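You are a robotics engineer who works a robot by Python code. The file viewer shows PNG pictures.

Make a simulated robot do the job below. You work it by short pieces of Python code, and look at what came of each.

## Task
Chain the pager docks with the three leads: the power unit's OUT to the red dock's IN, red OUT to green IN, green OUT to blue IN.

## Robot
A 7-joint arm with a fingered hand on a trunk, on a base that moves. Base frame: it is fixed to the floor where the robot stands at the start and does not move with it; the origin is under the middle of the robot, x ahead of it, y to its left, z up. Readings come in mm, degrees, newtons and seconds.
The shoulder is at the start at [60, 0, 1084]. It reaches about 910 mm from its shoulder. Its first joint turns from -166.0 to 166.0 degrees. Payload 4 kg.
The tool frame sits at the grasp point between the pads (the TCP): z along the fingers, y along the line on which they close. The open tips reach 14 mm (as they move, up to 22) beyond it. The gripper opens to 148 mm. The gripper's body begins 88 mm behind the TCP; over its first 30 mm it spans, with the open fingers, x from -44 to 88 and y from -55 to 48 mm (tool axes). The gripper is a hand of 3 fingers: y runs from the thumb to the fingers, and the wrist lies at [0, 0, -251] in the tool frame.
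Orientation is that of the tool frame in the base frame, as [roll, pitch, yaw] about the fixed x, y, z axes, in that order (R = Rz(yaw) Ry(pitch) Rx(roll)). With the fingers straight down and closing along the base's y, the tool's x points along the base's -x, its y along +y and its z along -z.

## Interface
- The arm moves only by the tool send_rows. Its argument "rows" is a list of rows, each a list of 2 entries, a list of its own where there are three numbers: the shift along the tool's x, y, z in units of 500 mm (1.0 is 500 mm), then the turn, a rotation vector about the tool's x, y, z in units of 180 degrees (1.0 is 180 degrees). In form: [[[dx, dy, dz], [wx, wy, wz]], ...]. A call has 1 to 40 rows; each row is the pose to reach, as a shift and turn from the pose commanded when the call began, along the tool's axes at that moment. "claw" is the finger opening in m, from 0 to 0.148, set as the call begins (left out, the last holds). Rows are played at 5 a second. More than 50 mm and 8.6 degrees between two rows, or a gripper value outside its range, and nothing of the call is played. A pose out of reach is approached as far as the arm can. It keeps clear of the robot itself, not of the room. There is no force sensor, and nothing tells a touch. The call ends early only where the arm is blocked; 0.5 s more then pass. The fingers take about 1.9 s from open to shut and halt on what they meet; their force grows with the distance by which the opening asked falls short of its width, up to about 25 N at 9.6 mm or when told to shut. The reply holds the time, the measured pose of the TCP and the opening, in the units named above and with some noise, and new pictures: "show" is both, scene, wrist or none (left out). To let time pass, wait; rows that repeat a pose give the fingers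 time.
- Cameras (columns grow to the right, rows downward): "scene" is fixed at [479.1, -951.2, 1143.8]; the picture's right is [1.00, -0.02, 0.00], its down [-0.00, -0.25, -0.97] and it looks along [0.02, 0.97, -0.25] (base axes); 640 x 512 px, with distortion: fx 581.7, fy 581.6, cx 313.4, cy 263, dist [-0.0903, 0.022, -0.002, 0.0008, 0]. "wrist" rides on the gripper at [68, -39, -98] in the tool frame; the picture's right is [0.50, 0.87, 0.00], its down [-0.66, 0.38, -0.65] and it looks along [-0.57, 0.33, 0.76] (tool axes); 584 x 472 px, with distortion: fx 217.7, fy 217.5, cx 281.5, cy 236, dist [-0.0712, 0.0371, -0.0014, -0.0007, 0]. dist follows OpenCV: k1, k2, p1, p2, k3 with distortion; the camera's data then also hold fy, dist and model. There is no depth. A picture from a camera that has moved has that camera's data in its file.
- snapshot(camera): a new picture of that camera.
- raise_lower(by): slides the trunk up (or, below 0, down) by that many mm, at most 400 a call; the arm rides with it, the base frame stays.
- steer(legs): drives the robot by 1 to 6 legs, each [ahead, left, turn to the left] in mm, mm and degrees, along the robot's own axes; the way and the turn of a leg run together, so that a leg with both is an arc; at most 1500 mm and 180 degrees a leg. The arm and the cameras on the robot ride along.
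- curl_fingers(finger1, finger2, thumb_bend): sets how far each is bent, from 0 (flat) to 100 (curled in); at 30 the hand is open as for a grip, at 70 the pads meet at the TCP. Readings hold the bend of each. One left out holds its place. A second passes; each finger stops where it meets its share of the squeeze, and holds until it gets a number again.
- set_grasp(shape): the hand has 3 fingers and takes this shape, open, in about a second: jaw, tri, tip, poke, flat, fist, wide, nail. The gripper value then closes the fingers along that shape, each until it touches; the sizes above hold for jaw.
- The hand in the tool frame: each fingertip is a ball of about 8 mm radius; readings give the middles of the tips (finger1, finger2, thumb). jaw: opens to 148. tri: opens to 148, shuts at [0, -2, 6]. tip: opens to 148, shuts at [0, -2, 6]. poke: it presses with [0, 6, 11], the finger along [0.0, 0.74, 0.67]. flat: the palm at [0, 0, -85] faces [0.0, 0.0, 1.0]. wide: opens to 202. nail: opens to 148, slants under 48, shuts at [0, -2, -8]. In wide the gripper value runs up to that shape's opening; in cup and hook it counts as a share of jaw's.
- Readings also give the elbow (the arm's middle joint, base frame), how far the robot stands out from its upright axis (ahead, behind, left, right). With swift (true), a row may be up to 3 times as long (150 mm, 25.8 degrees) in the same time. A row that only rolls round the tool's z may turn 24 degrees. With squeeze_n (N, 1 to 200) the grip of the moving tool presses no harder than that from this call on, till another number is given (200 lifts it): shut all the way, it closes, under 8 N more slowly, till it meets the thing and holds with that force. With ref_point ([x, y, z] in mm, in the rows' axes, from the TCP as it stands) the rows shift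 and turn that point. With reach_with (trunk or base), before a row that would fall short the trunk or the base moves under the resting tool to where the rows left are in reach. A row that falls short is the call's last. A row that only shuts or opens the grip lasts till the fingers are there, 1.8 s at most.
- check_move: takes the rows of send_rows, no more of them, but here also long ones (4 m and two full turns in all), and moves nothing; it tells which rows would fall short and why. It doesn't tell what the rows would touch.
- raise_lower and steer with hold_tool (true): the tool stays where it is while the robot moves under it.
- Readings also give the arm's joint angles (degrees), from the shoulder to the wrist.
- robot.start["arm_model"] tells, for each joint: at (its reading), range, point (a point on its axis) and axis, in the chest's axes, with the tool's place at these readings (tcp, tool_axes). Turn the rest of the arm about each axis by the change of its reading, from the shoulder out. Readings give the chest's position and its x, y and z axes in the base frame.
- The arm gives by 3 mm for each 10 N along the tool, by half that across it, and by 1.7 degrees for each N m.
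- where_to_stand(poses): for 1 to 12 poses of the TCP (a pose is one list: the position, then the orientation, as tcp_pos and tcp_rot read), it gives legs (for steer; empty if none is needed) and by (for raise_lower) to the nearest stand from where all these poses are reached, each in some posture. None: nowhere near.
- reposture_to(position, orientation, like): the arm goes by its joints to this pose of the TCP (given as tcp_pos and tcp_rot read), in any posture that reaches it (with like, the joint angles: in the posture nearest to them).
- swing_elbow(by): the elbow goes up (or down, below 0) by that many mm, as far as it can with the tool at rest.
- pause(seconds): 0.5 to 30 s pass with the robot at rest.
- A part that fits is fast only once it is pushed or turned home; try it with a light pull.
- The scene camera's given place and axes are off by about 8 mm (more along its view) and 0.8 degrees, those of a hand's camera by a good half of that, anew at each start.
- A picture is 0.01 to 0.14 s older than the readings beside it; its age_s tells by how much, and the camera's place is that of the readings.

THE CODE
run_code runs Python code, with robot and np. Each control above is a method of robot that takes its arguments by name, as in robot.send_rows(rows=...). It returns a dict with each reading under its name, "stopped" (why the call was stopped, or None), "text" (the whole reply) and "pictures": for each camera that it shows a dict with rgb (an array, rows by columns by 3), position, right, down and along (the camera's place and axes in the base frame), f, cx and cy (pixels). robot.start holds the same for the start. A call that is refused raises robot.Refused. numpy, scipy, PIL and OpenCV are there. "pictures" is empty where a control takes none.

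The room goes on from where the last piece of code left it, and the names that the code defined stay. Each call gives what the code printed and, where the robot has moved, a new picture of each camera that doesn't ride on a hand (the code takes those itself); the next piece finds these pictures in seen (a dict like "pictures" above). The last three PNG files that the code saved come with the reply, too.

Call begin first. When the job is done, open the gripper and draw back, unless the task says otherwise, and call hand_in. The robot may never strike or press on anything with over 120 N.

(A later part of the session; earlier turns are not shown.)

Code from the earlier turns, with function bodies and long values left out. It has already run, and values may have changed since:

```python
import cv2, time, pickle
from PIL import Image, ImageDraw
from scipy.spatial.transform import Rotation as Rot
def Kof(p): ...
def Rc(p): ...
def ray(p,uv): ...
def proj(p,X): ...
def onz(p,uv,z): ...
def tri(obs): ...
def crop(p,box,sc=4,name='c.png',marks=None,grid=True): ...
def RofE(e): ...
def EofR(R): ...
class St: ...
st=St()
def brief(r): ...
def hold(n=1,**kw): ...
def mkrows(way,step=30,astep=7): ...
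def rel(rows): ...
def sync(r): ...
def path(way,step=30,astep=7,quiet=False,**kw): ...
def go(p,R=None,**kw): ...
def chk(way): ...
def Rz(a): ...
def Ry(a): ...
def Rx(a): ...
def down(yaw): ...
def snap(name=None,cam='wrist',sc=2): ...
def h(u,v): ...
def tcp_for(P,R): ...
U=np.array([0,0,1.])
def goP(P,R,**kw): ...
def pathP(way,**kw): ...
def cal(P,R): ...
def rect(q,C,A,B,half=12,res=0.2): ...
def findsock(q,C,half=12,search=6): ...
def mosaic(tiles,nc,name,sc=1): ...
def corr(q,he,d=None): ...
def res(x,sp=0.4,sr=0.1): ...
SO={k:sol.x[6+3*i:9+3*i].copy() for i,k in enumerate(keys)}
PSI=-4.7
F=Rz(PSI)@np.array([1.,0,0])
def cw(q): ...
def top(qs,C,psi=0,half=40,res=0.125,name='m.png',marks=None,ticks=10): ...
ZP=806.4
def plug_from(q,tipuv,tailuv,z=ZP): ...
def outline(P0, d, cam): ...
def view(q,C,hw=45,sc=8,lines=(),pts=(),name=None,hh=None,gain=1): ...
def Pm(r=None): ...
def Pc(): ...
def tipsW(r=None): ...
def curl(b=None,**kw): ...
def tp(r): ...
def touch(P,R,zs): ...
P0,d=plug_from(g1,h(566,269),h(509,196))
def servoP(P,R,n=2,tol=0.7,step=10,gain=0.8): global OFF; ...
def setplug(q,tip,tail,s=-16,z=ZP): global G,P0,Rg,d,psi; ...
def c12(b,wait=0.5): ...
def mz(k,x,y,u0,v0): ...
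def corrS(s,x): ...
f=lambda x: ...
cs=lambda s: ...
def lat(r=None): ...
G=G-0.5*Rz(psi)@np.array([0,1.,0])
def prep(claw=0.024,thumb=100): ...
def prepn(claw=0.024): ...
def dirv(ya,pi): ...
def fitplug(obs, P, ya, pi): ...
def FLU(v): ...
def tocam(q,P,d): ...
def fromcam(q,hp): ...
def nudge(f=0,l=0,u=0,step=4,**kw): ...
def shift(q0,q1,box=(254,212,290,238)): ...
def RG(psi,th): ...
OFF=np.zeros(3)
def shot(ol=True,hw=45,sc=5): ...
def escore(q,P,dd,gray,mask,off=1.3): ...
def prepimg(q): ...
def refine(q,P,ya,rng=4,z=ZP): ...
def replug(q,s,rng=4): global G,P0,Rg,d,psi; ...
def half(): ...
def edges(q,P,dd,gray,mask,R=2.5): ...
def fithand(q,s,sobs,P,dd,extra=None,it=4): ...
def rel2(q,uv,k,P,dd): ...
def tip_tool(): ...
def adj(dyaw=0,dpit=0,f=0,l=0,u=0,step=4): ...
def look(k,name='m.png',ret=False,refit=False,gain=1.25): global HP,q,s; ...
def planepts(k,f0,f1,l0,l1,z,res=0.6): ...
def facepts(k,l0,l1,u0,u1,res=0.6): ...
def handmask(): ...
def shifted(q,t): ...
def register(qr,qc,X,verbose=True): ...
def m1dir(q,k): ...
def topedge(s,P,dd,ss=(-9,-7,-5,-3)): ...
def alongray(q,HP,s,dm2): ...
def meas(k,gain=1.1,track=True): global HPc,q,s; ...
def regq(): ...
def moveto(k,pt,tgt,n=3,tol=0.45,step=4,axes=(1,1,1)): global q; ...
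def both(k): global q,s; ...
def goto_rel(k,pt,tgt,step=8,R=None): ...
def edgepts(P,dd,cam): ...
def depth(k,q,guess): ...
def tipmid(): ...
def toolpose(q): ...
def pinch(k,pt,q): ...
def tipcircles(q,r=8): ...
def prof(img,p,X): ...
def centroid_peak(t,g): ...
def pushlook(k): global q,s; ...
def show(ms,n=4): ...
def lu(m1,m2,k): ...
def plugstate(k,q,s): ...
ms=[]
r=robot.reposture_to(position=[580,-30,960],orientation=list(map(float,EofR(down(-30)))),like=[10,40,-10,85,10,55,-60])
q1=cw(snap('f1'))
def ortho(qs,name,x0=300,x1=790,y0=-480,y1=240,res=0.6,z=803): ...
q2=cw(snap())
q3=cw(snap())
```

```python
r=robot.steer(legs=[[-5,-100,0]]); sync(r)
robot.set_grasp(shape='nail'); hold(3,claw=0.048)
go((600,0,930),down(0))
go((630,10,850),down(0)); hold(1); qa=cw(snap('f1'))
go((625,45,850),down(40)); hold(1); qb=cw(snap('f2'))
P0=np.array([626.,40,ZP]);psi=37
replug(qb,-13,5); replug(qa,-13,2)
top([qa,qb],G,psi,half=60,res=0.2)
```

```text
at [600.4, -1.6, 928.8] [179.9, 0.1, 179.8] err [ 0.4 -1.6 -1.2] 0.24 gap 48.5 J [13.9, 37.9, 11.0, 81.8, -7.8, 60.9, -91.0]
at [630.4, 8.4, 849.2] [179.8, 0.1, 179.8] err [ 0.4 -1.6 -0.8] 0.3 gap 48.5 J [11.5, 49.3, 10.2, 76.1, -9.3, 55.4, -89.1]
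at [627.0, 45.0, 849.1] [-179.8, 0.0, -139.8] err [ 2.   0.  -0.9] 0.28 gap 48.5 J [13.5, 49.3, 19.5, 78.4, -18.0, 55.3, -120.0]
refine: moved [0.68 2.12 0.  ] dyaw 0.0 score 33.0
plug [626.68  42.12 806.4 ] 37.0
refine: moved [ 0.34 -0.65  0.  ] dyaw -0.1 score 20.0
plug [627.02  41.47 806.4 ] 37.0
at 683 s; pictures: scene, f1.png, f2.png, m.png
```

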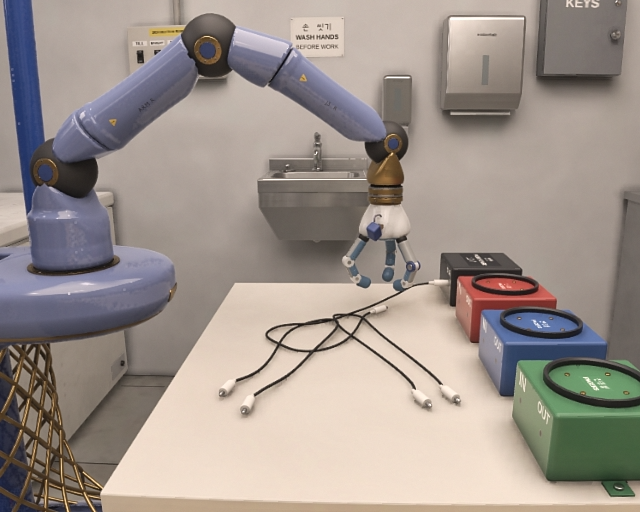

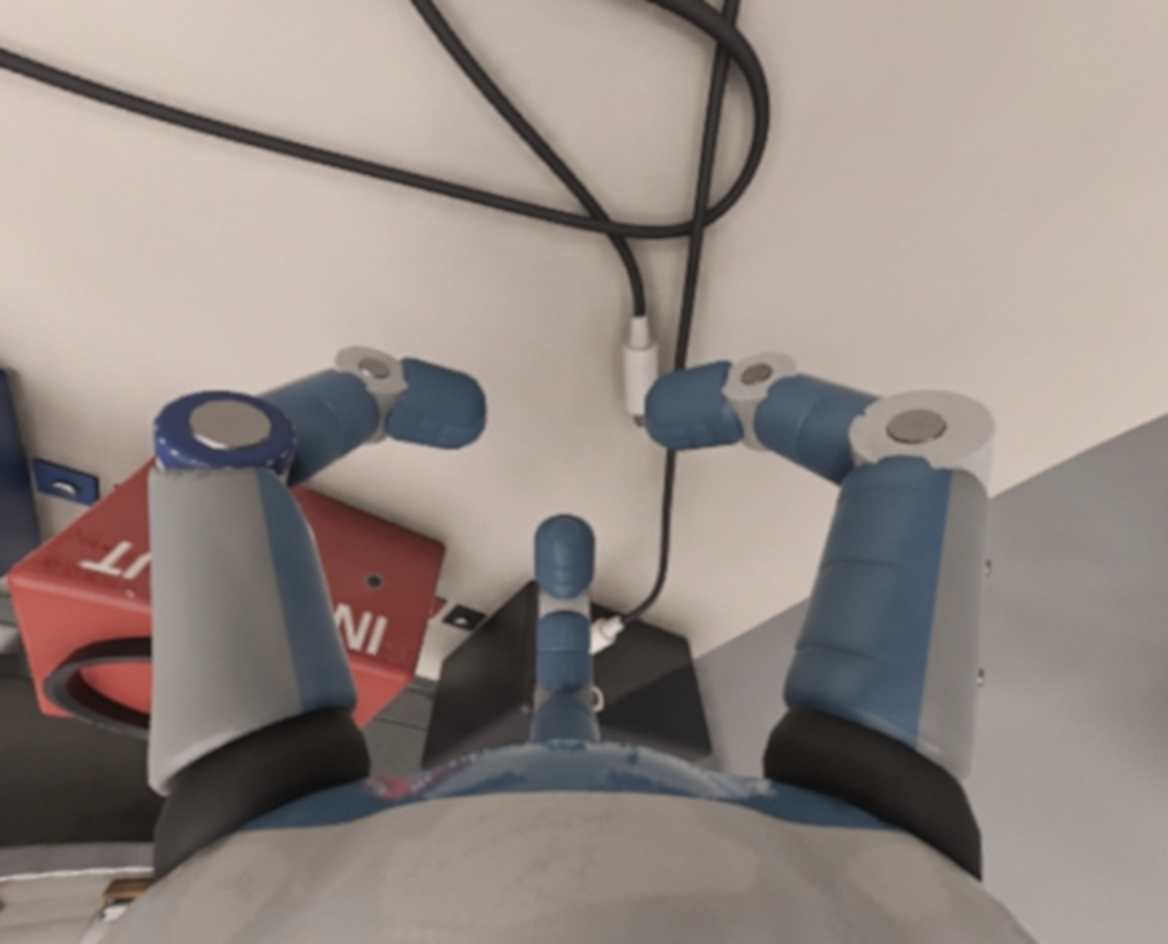

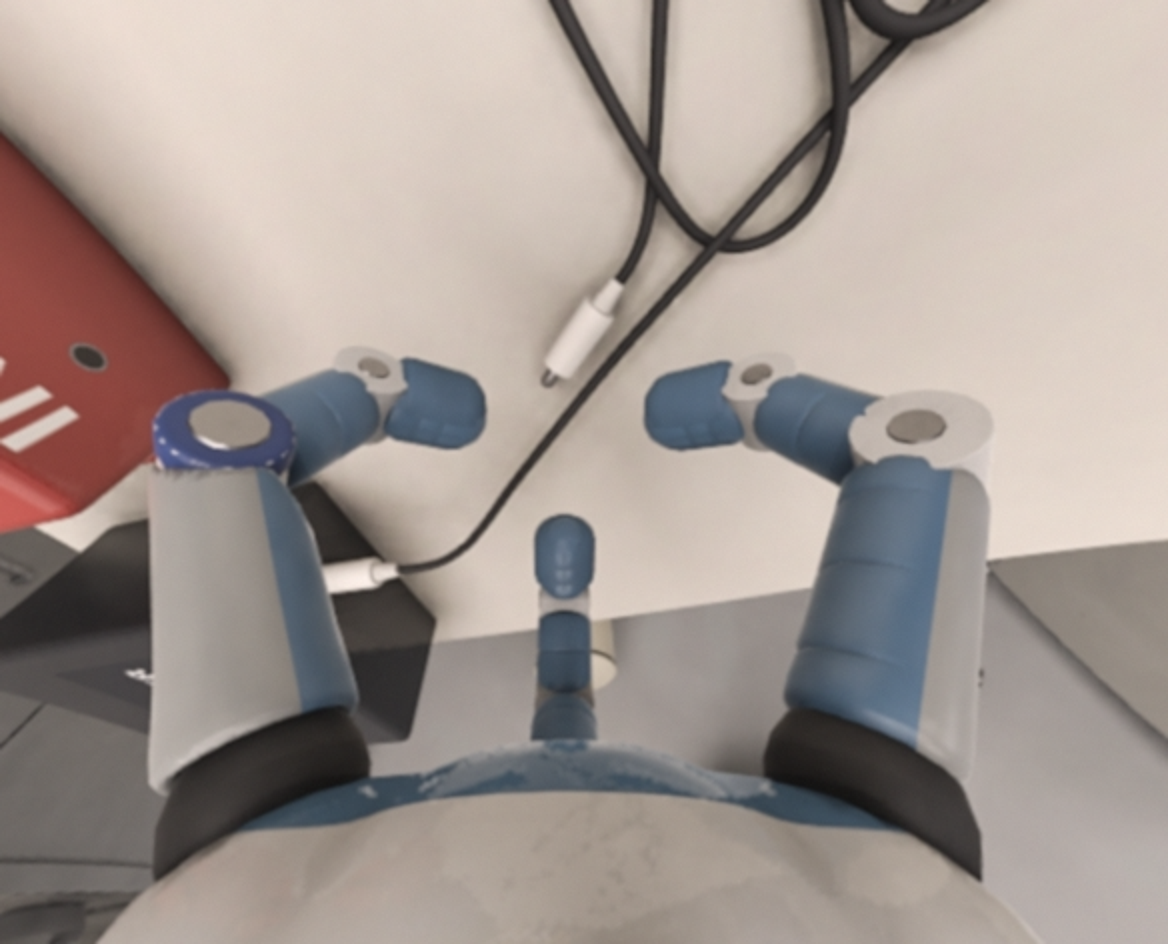

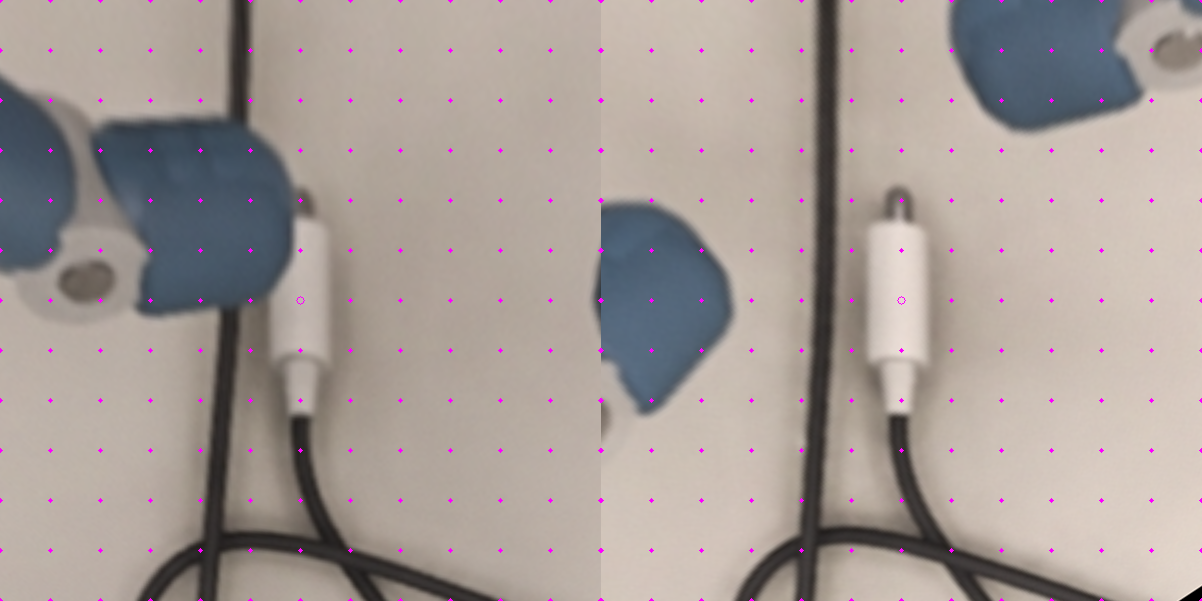

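```python
go((625,30,900),down(37))
r=robot.set_grasp(shape='poke'); r=robot.pause(seconds=1.5); st.last=r; print(tp(r))
nl=Rz(psi)@np.array([0,1.,0])
Rp=Rot.from_rotvec(d*np.radians(-30)).as_matrix()@down(psi)
print(Rp@np.array([0,.74,.67]),Rp@np.array([0,0,1.]),nl)
print((np.array(r['fingertips'])@Rp.T))
PT=np.array([0,0,6.])
goP(P0+25*d+7*nl+50*U,Rp); snap('f1')
```

```text
at [626.0, 30.2, 899.1] [179.9, -0.2, -142.9] err [ 1.   0.2 -0.9] 0.24 gap 48.5 J [15.2, 45.3, 20.0, 76.0, -16.1, 61.6, -119.9]
[78.0, 78.0, 90.0] [[16.1, 10.5, -31.6], [-16.4, 8.8, -32.2], [0.0, -0.3, 5.7]] gap 0.2
[-0.18  0.24 -0.95] [ 0.3  -0.4  -0.87] [-0.6  0.8  0. ]
[[-27.83  10.21  22.12]
 [ -1.16  28.81  23.49]
 [  1.87  -2.48  -4.79]]
at [642.7, 64.6, 860.6] [-150.1, -0.2, -143.0] err [ 1.72  0.1  -1.  ] 0.23 gap 0.2 J [-12.6, 43.0, -1.1, 92.5, -43.6, 39.7, -82.0]
at 689 s; pictures: scene, f1.png
```

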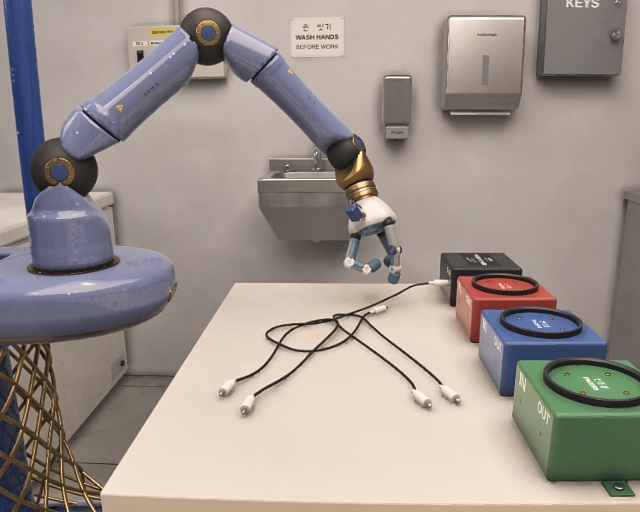

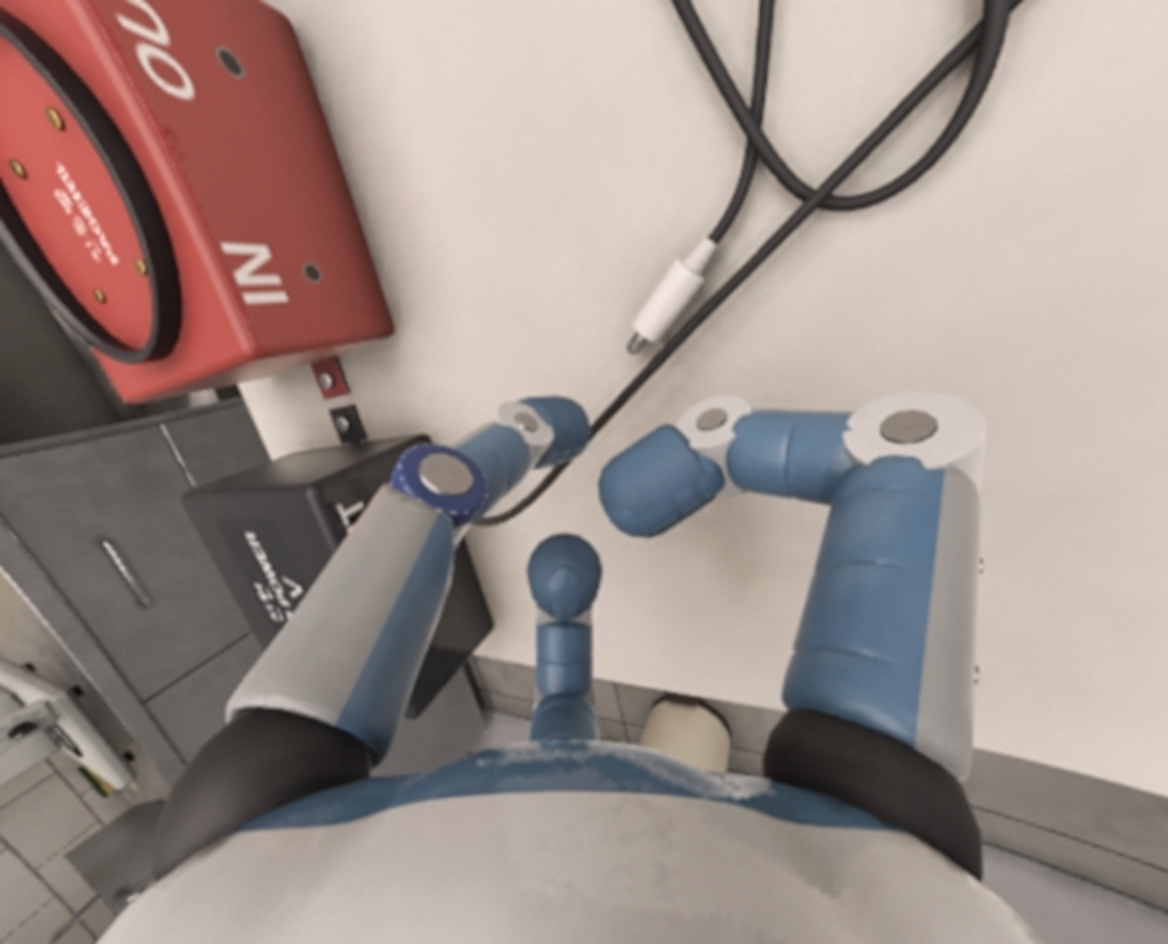

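```python
q=cw(snap('w.png',sc=2)); s=cs(snap('s.png',cam='scene',sc=2)); print(st.p,EofR(st.R),st.last.keys()); print(st.last['text'][:1500])
```

```text
[640.98  64.5  861.6 ] [-150.      0.   -143.03] dict_keys(['stopped', 'text', 't', 'tcp_pos', 'tcp_rot', 'finger_gap', 'shape', 'bend', 'fingertips', 'joint angles', 'elbow', "joints allow a turn about the tool's z of", 'trunk travel left (down, up)', 'robot x, y, heading', 'stands out', 'chest position', 'chest axes', 'pictures'])
t: 688.6
tcp_pos: [642.7, 64.6, 860.6]
tcp_rot: [-150.1, -0.2, -143.0]
finger_gap: 0.2
shape: poke
bend: [78.0, 78.0, 90.0]
fingertips: [[17.2, 9.9, -32.3], [-16.4, 8.8, -32.2], [0.0, -0.3, 5.7]]
joint angles: [-12.6, 43.0, -1.1, 92.5, -43.6, 39.7, -82.0]
elbow: [320.4, 114.4, 1283.1]
joints allow a turn about the tool's z of: [330.0, -100.0]
trunk travel left (down, up): [-497.0, 93.0]
robot x, y, heading: [9.0, 57.7, 0.1]
stands out: [662.0, 295.0, 324.0, 300.0]
chest position: [9.4, 58.5, 1062.7]
chest axes: [[1.0, 0.0028, -0.0001], [-0.0028, 1.0, 0.0003], [0.0001, -0.0003, 1.0]]
at 689 s; pictures: w.png.png, s.png.png
```

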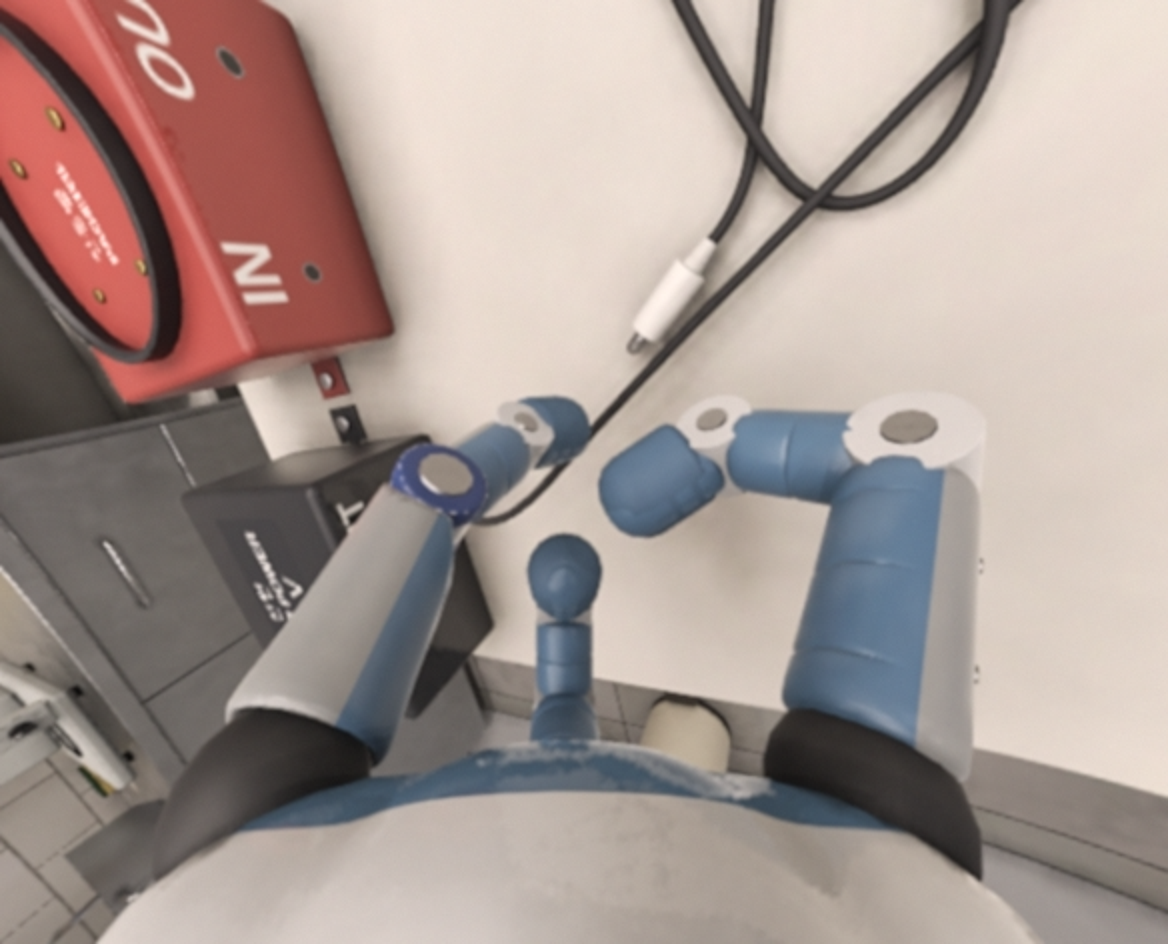

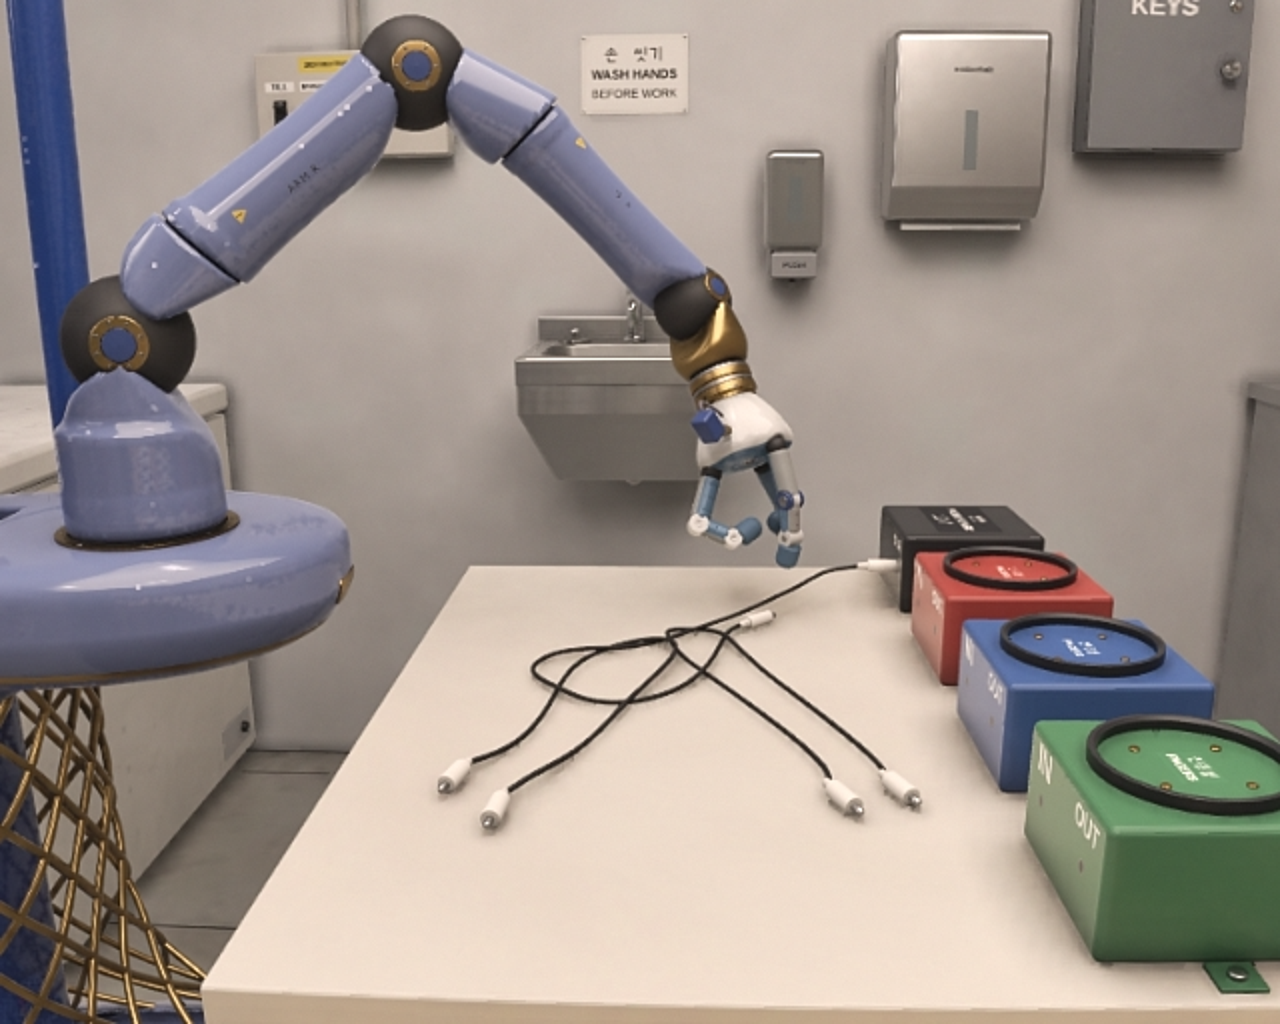

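```python
T=[]
Z=lambda P,z: np.array([P[0],P[1],z])
e=servoP(Z(P0+25*d+5*nl,825),Rp); print(e); shot(hw=70,sc=4)
e=servoP(Z(P0+24*d+7*nl,811.5),Rp); print(e,tipsW()); shot(hw=70,sc=4)
s=cs(snap(cam='scene'))
T.append(view(s,P0,35,8,outline(P0,d,s['position'])))
mosaic(T,3,'m.png')
```

```text
[ 0.4  -0.91  1.1 ]
[-0.4 -0.2  1. ] [[611.25  73.14 840.78]
 [638.69  92.56 841.13]
 [641.66  61.21 812.91]]
at 692 s; pictures: scene, m.png
```

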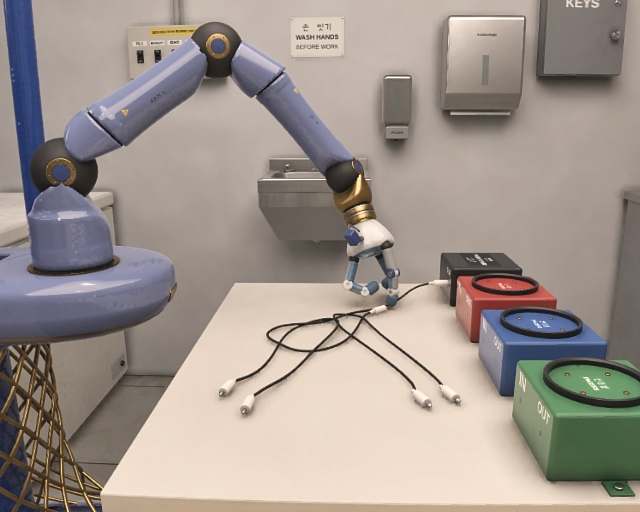

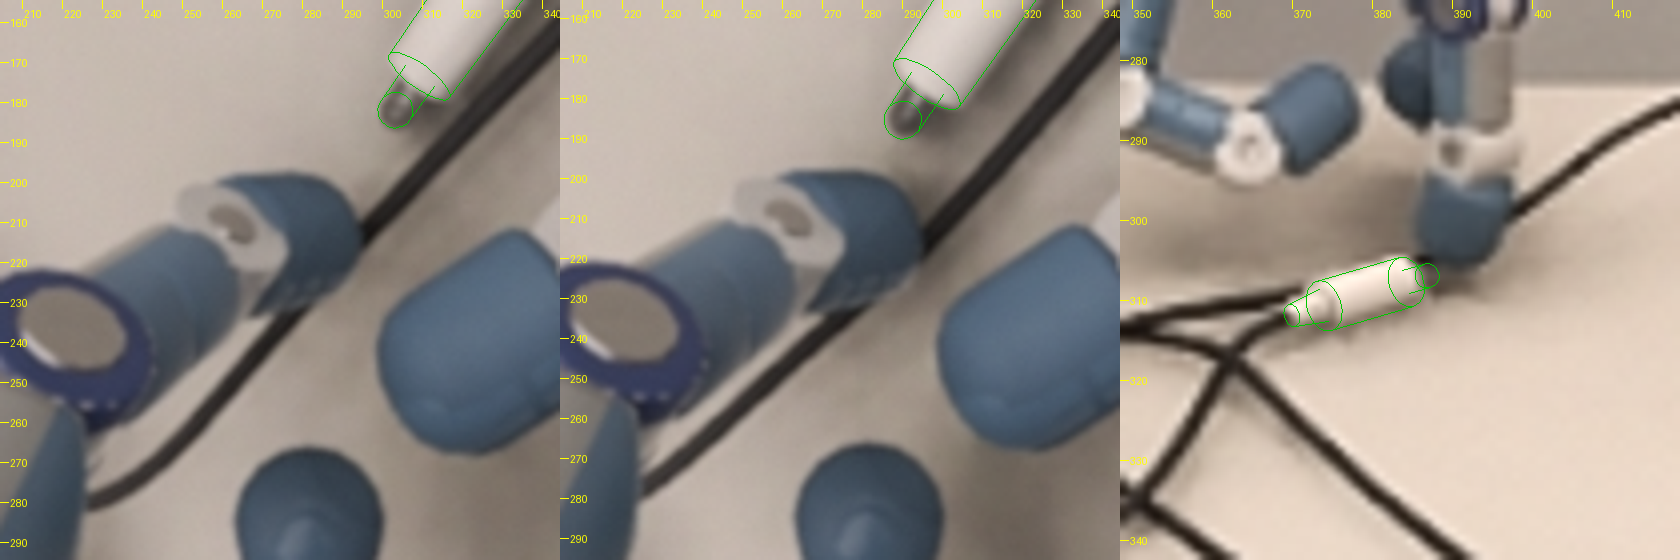

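```python
T=[]
goP(Z(P0+14*d+11*nl,810.5)+OFF,Rp,step=4,quiet=True); print(tipsW()[2]); shot(hw=70,sc=4)
goP(Z(P0-6*d+13*nl,810.5)+OFF,Rp,step=4,quiet=True); print(tipsW()[2]); shot(hw=70,sc=4)
goP(Z(P0-13*d+10*nl,810.5)+OFF,Rp,step=4,quiet=True); print(tipsW()[2]); shot(hw=70,sc=4)
s=cs(snap(cam='scene'))
T.append(view(s,P0,35,8,outline(P0,d,s['position'])))
mosaic(T,2,'m.png')
```

```text
[631.46  59.51 810.81]
[614.13  48.54 811.67]
[610.61  40.63 811.37]
at 695 s; pictures: scene, m.png
```

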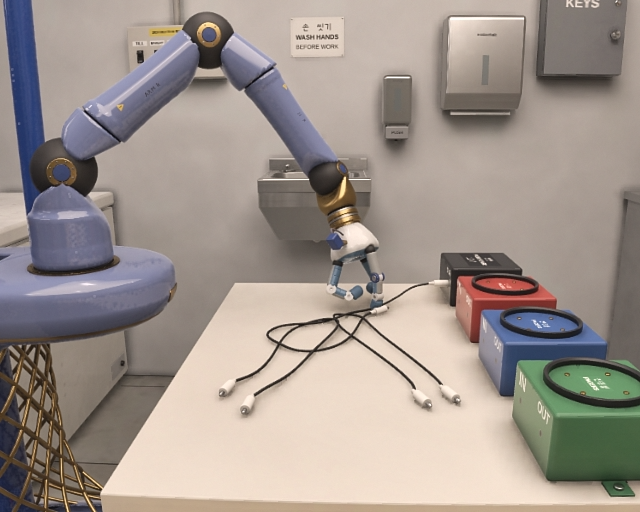

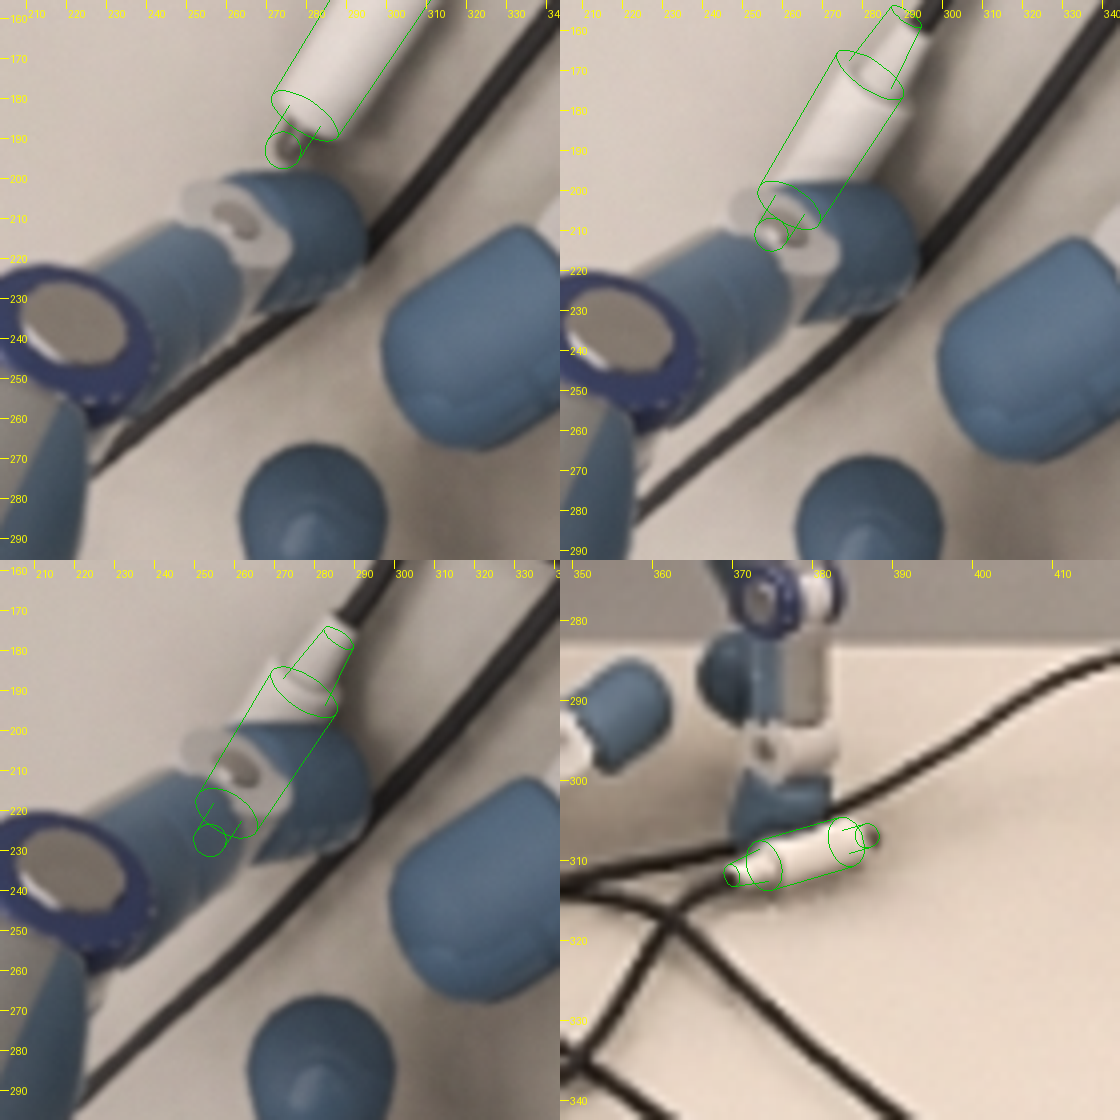

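```python
T=[]
goP(Z(P0-14*d-10*nl,810)+OFF,Rp,step=4,quiet=True); print(tipsW()[2]); shot(False,hw=90,sc=3)
goP(Z(P0-20*d-30*nl,810)+OFF,Rp,step=4,quiet=True); print(tipsW()[2]); shot(False,hw=90,sc=3)
goP(Z(P0-20*d-18*nl,812)+OFF,Rp,step=4,quiet=True);
goP(Z(P0-20*d-18*nl,850)+OFF,Rp,step=10,quiet=True); q=shot(False,hw=90,sc=3)
s=cs(snap(cam='scene'))
T.append(view(s,P0,45,6))
mosaic(T,2,'m.png'); q=cw(snap('w'))
```

```text
[620.26  24.93 809.25]
[627.56   5.43 811.65]
at 701 s; pictures: scene, m.png, w.png
```

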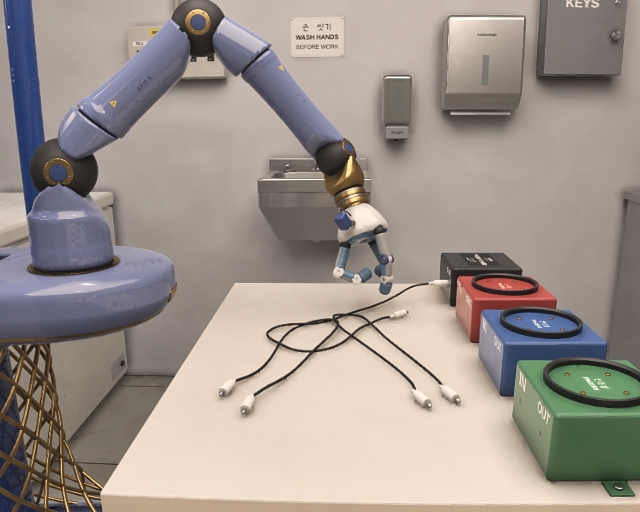

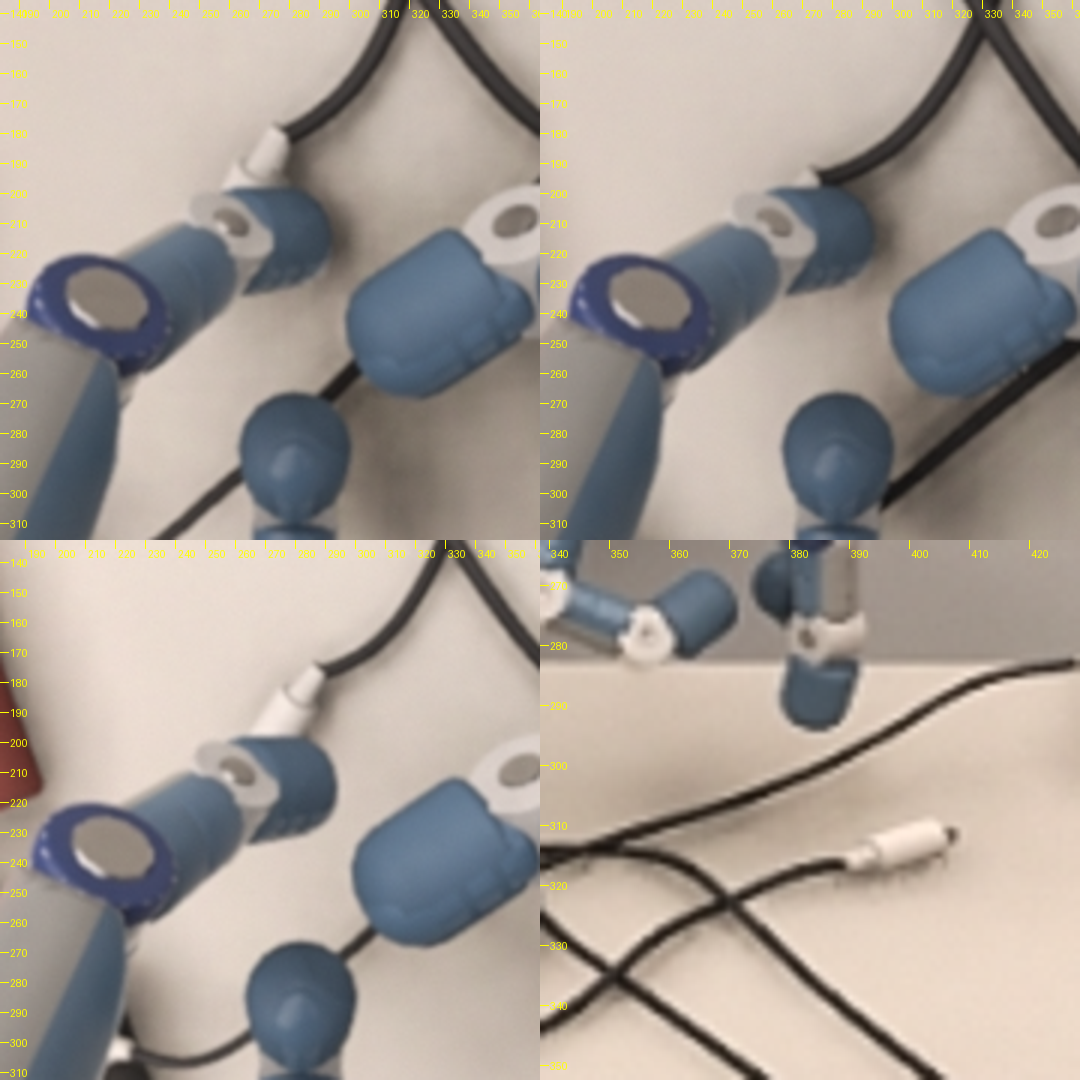

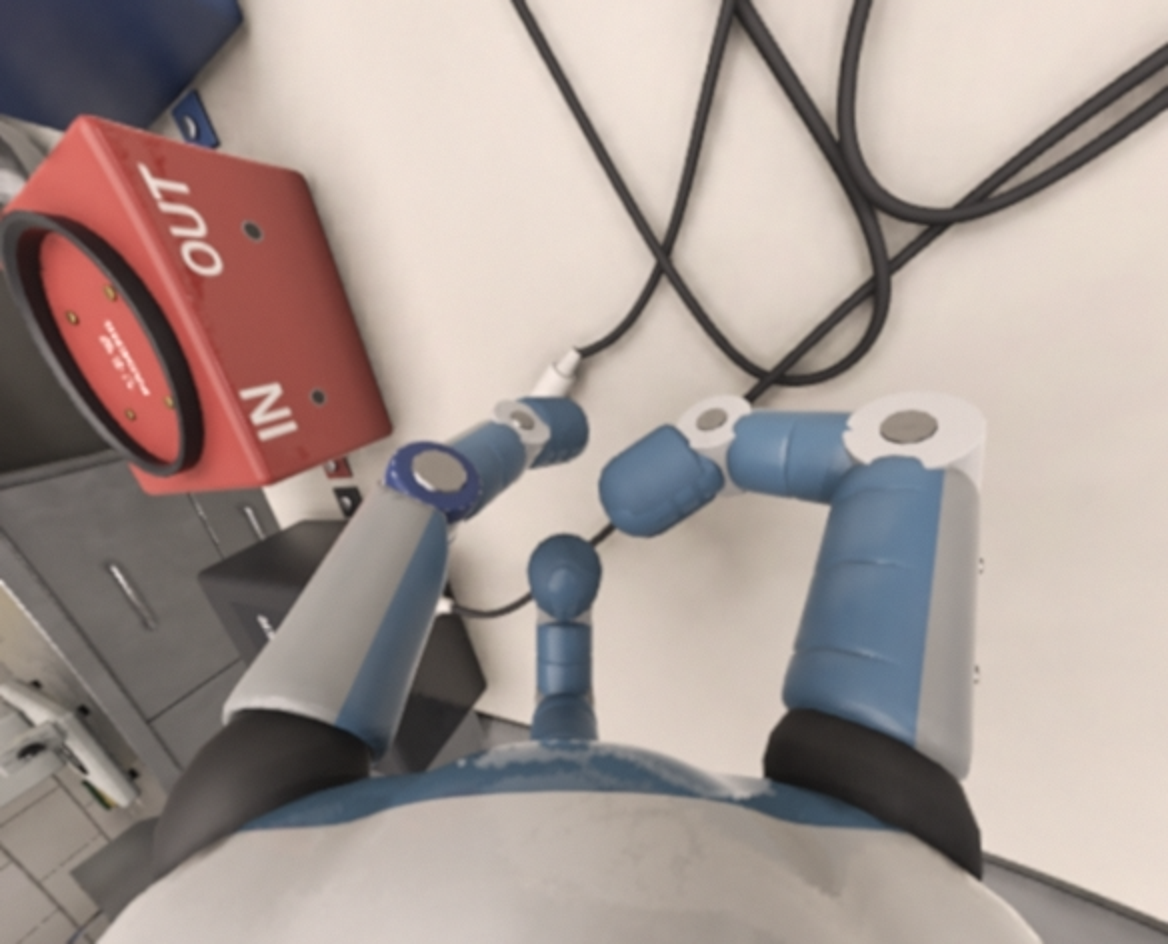

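```python
s=cs(snap(cam='scene'))
a=onz(s,(406.5,311.3),ZP); b=onz(s,(389.5,316.2),ZP); print(a,b)
PT=np.array([0,0,6.]); 
goP(np.array([630,5,890.]),down(30),step=20)
robot.set_grasp(shape='nail'); hold(4,claw=0.030,squeeze_n=8)
PT=np.array([0,-4.3,-8.])
goP(np.array([648,12,850.]),down(30),step=20)
q=cw(snap('w')); print(tp(st.last))
```

```text
[663.48  19.56 806.4 ] [629.17  -4.7  806.4 ]
at [630.9, 4.9, 897.3] [-179.8, 0.2, -149.9] err [ 0.9 -0.1  1.3] 0.3 gap 0.2 J [16.3, 45.9, 17.9, 74.8, -14.7, 61.2, -116.4]
at [647.2, 13.7, 839.4] [-179.9, -0.1, -150.0] err [ 1.35 -2.02 -2.6 ] 0.14 gap 29.4 J [14.1, 53.3, 16.9, 71.2, -16.1, 57.8, -115.0]
[67.0, 67.0, 55.0] [[19.7, 11.9, -9.1], [-19.8, 11.2, -7.6], [-0.4, -22.5, -7.4]] gap 29.4
at 707 s; pictures: scene, w.png
```

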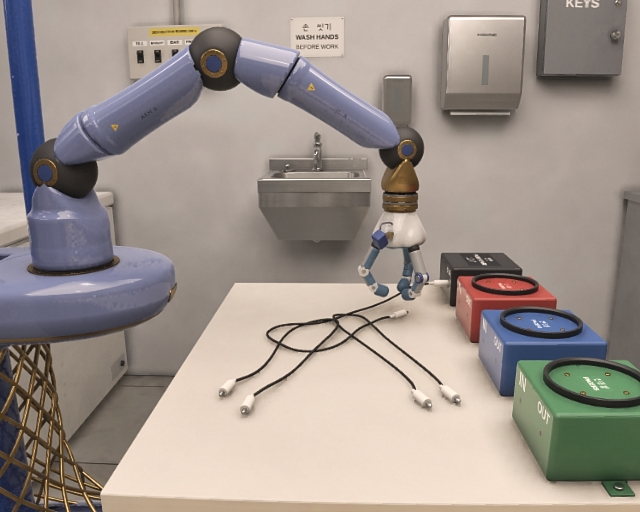

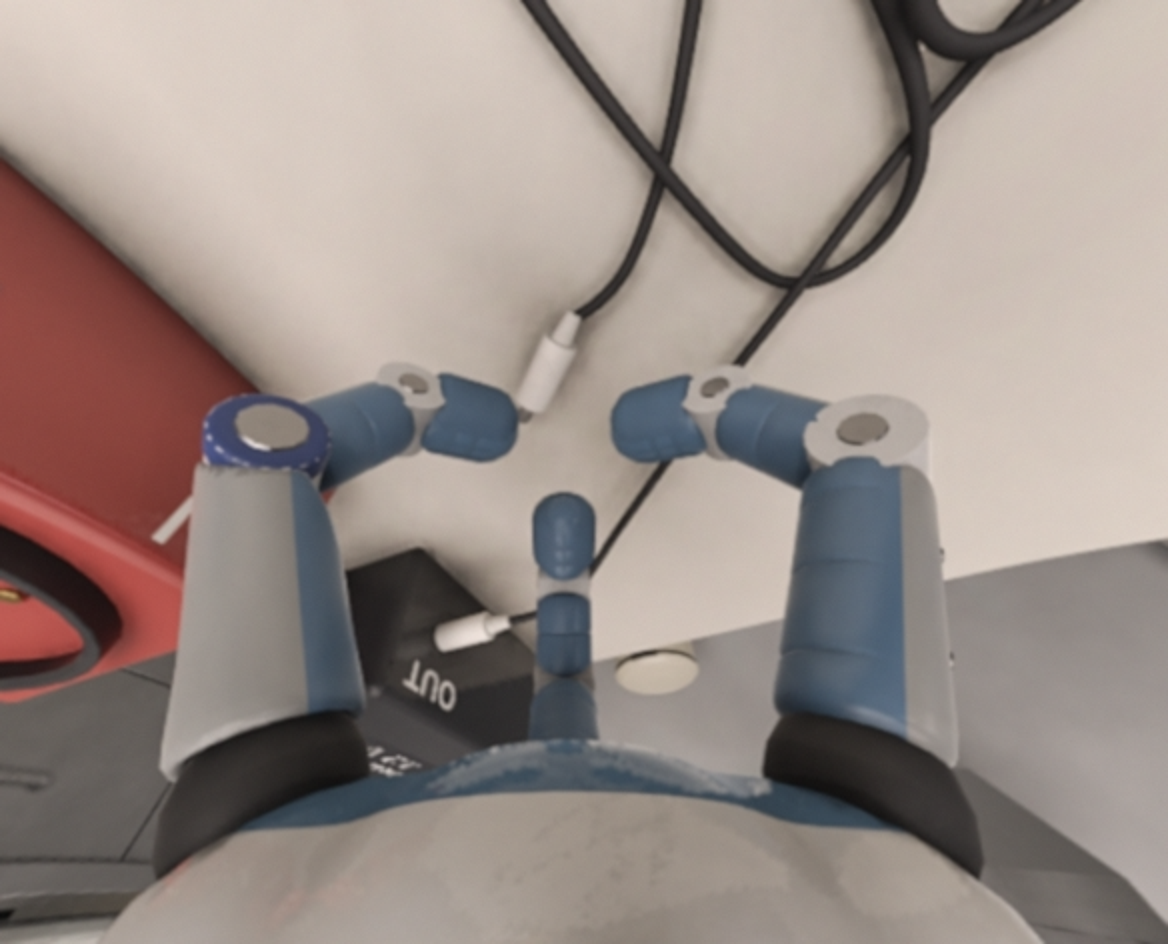

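```python
setplug(q,h(523,418),h(574,315),-13); replug(q,-13,4)
view(q,P0-10*d,45,8,outline(P0,d,q['position']),name='m.png')
print(OFF)
```

```text
len 43.12156258547931
plug [659.44  14.57 806.4 ] 34.8
refine: moved [-0.87 -0.49  0.  ] dyaw 0.6 score 26.7
plug [658.57  14.08 806.4 ] 35.4
[-1.37  0.15  1.28]
at 707 s; pictures: m.png
```

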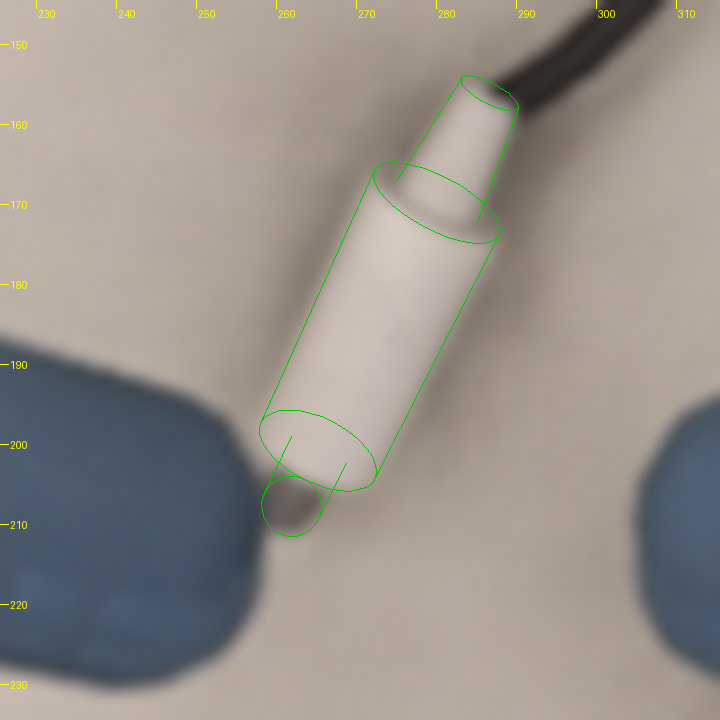

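```python
T=[]; R=down(psi); OFF=np.array([-1.,1.5,2.])
e=servoP(G+16*U,R,n=3); print(e,OFF); q=shot(hw=70,sc=4)
replug(q,-13,2); R=down(psi)
goP(G+OFF+2.5*U,R,step=4,quiet=True); print(Pm()-G,tipsW()[:,2]); shot(hw=70,sc=4)
r=hold(8,claw=0); print(tp(r)); shot(hw=70,sc=4)
goP(G+OFF+14*U,R,step=4,quiet=True); print(tp(st.last)); shot(False,hw=70,sc=4)
mosaic(T,2,'m.png')
```

```text
[ 0.12  1.56 -0.3 ] [-1.12  1.65  0.33]
refine: moved [-0.18  1.14  0.  ] dyaw -0.6 score 27.2
plug [658.39  15.21 806.4 ] 34.9
[-0.64  0.79  3.09] [810.69 809.05 808.86]
[74.0, 72.0, 58.0] [[8.6, 5.8, -10.1], [-11.5, 6.8, -8.6], [-0.2, -17.0, -7.5]] gap 13.4
[73.0, 73.0, 58.0] [[9.8, 4.2, -8.4], [-11.5, 6.8, -8.6], [-0.2, -17.0, -7.5]] gap 13.4
at 714 s; pictures: scene, m.png
```

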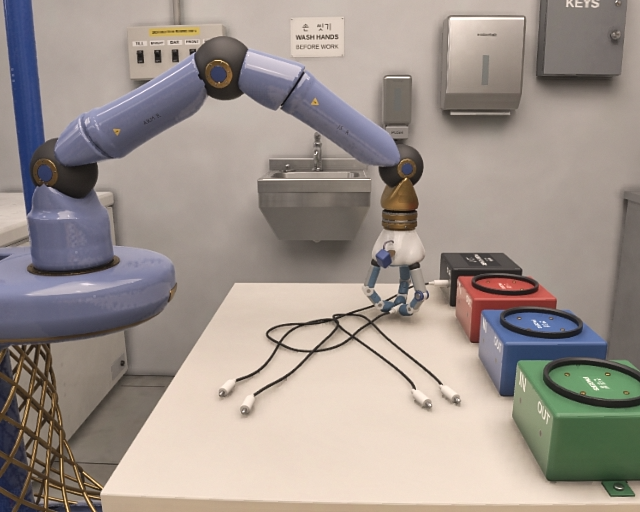

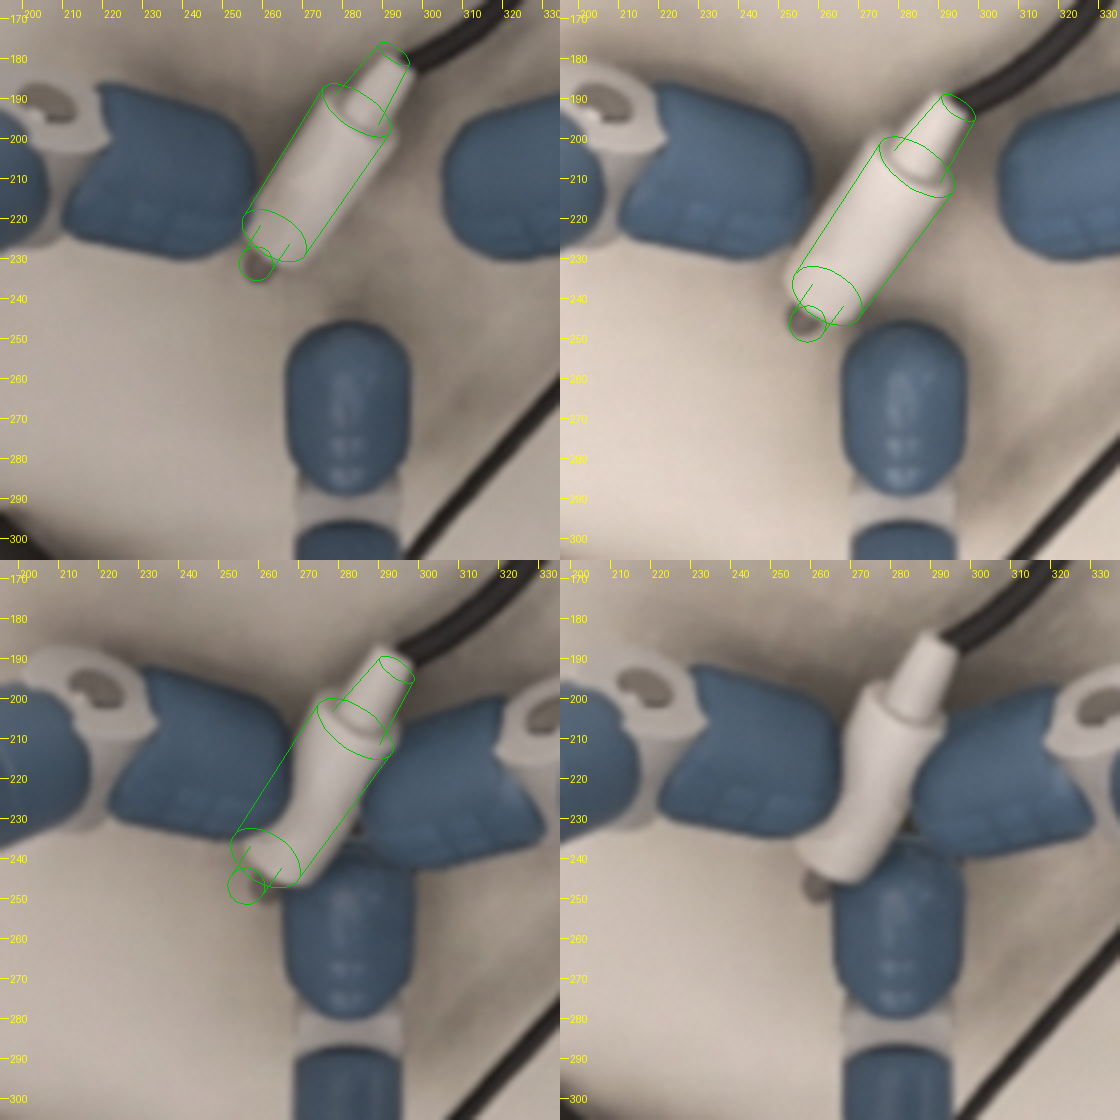

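```python
T=[]
Gt=SO['rI']-60*F; print(Gt)
Rn=down(PSI)
pathP([(np.array([660,5,850.]),down(20)),(np.array([680,-10,905.]),down(5))],step=10,astep=3,quiet=True); print(tp(st.last))
s=cs(snap(cam='scene')); T.append(view(s,np.array([600,-20,840.]),130,3,hh=70))
goP(np.array([735,-20,905.]),Rn,step=8,astep=3); print(tp(st.last))
s=cs(snap(cam='scene')); T.append(view(s,np.array([600,-20,840.]),130,3,hh=70))
goP(Z(Gt,900),Rn,step=8,quiet=True)
goP(Z(Gt,840),Rn,step=8); print(tp(st.last))
s=cs(snap(cam='scene')); T.append(view(s,np.array([600,-20,840.]),130,3,hh=70))
mosaic(T,2,'m.png'); q=cw(snap('w'))
```

```text
[684.55 -17.98 838.27]
[73.0, 73.0, 58.0] [[9.8, 4.2, -8.4], [-11.5, 6.8, -8.6], [-0.2, -17.0, -7.5]] gap 13.5
!! None [-12.25   1.11  -2.4 ] 2.1095012495902443
t: 718.2
tcp_pos: [723.1, -14.6, 894.6]
tcp_rot: [-179.8, 0.0, 177.4]
finger_gap: 13.5
shape: nail
bend: [73.0, 73.0, 58.0]
fingertips: [[9.8, 4.2, -8.4], [-11.5, 6.8, -8.6], [-0.2, -17.0, -7.5]]
joint angles: [7.6, 76.9, 10.5, 12.0, -10.3, 91.3, -92.7]
elbow: [401.8, 19.3, 1103.8]
out of reach, approached as far as the arm can: row 7 (row 7: the arm is stretched; short by 5.0 mm and 1.0 degrees)
joints allow a turn about the tool's z of: [260.0, -80.0]
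trunk travel left (down, up): [-497.0, 93.0]
robot x, y, heading: [9.0, 57.8, 0.1]
stands out: [778.0, 295.0, 324.0, 300.0]
chest position: [8.3, 58.1, 1061.1]
chest axes: [[1.0, 0.0029, -0.0001], [-0.0029, 1.0, 0.0], [0.0001, 0.0, 1.0]]
Traceback (most recent call last):
  File "code94", line 7, in <module>
    goP(np.array([735,-20,905.]),Rn,step=8,astep=3); print(tp(st.last))
    ~~~^^^^^^^^^^^^^^^^^^^^^^^^^^^^^^^^^^^^^^^^^^^^
  File "code11", line 5, in goP
    def goP(P,R,**kw): return go(tcp_for(P,R),R,**kw)
                              ~~^^^^^^^^^^^^^^^^^^^^^
  File "code4", line 28, in go
    def go(p,R=None,**kw): return path([(p,st.R if R is None else R)],**kw)
                                  ~~~~^^^^^^^^^^^^^^^^^^^^^^^^^^^^^^^^^^^^^
  File "code4", line 25, in path
    print('!!',r['stopped'],e,ea); print(r['text']); sync(r); raise RuntimeError('move fell short')
                                                              ^^^^^^^^^^^^^^^^^^^^^^^^^^^^^^^^^^^^^
RuntimeError: move fell short
at 718 s; pictures: scene
```

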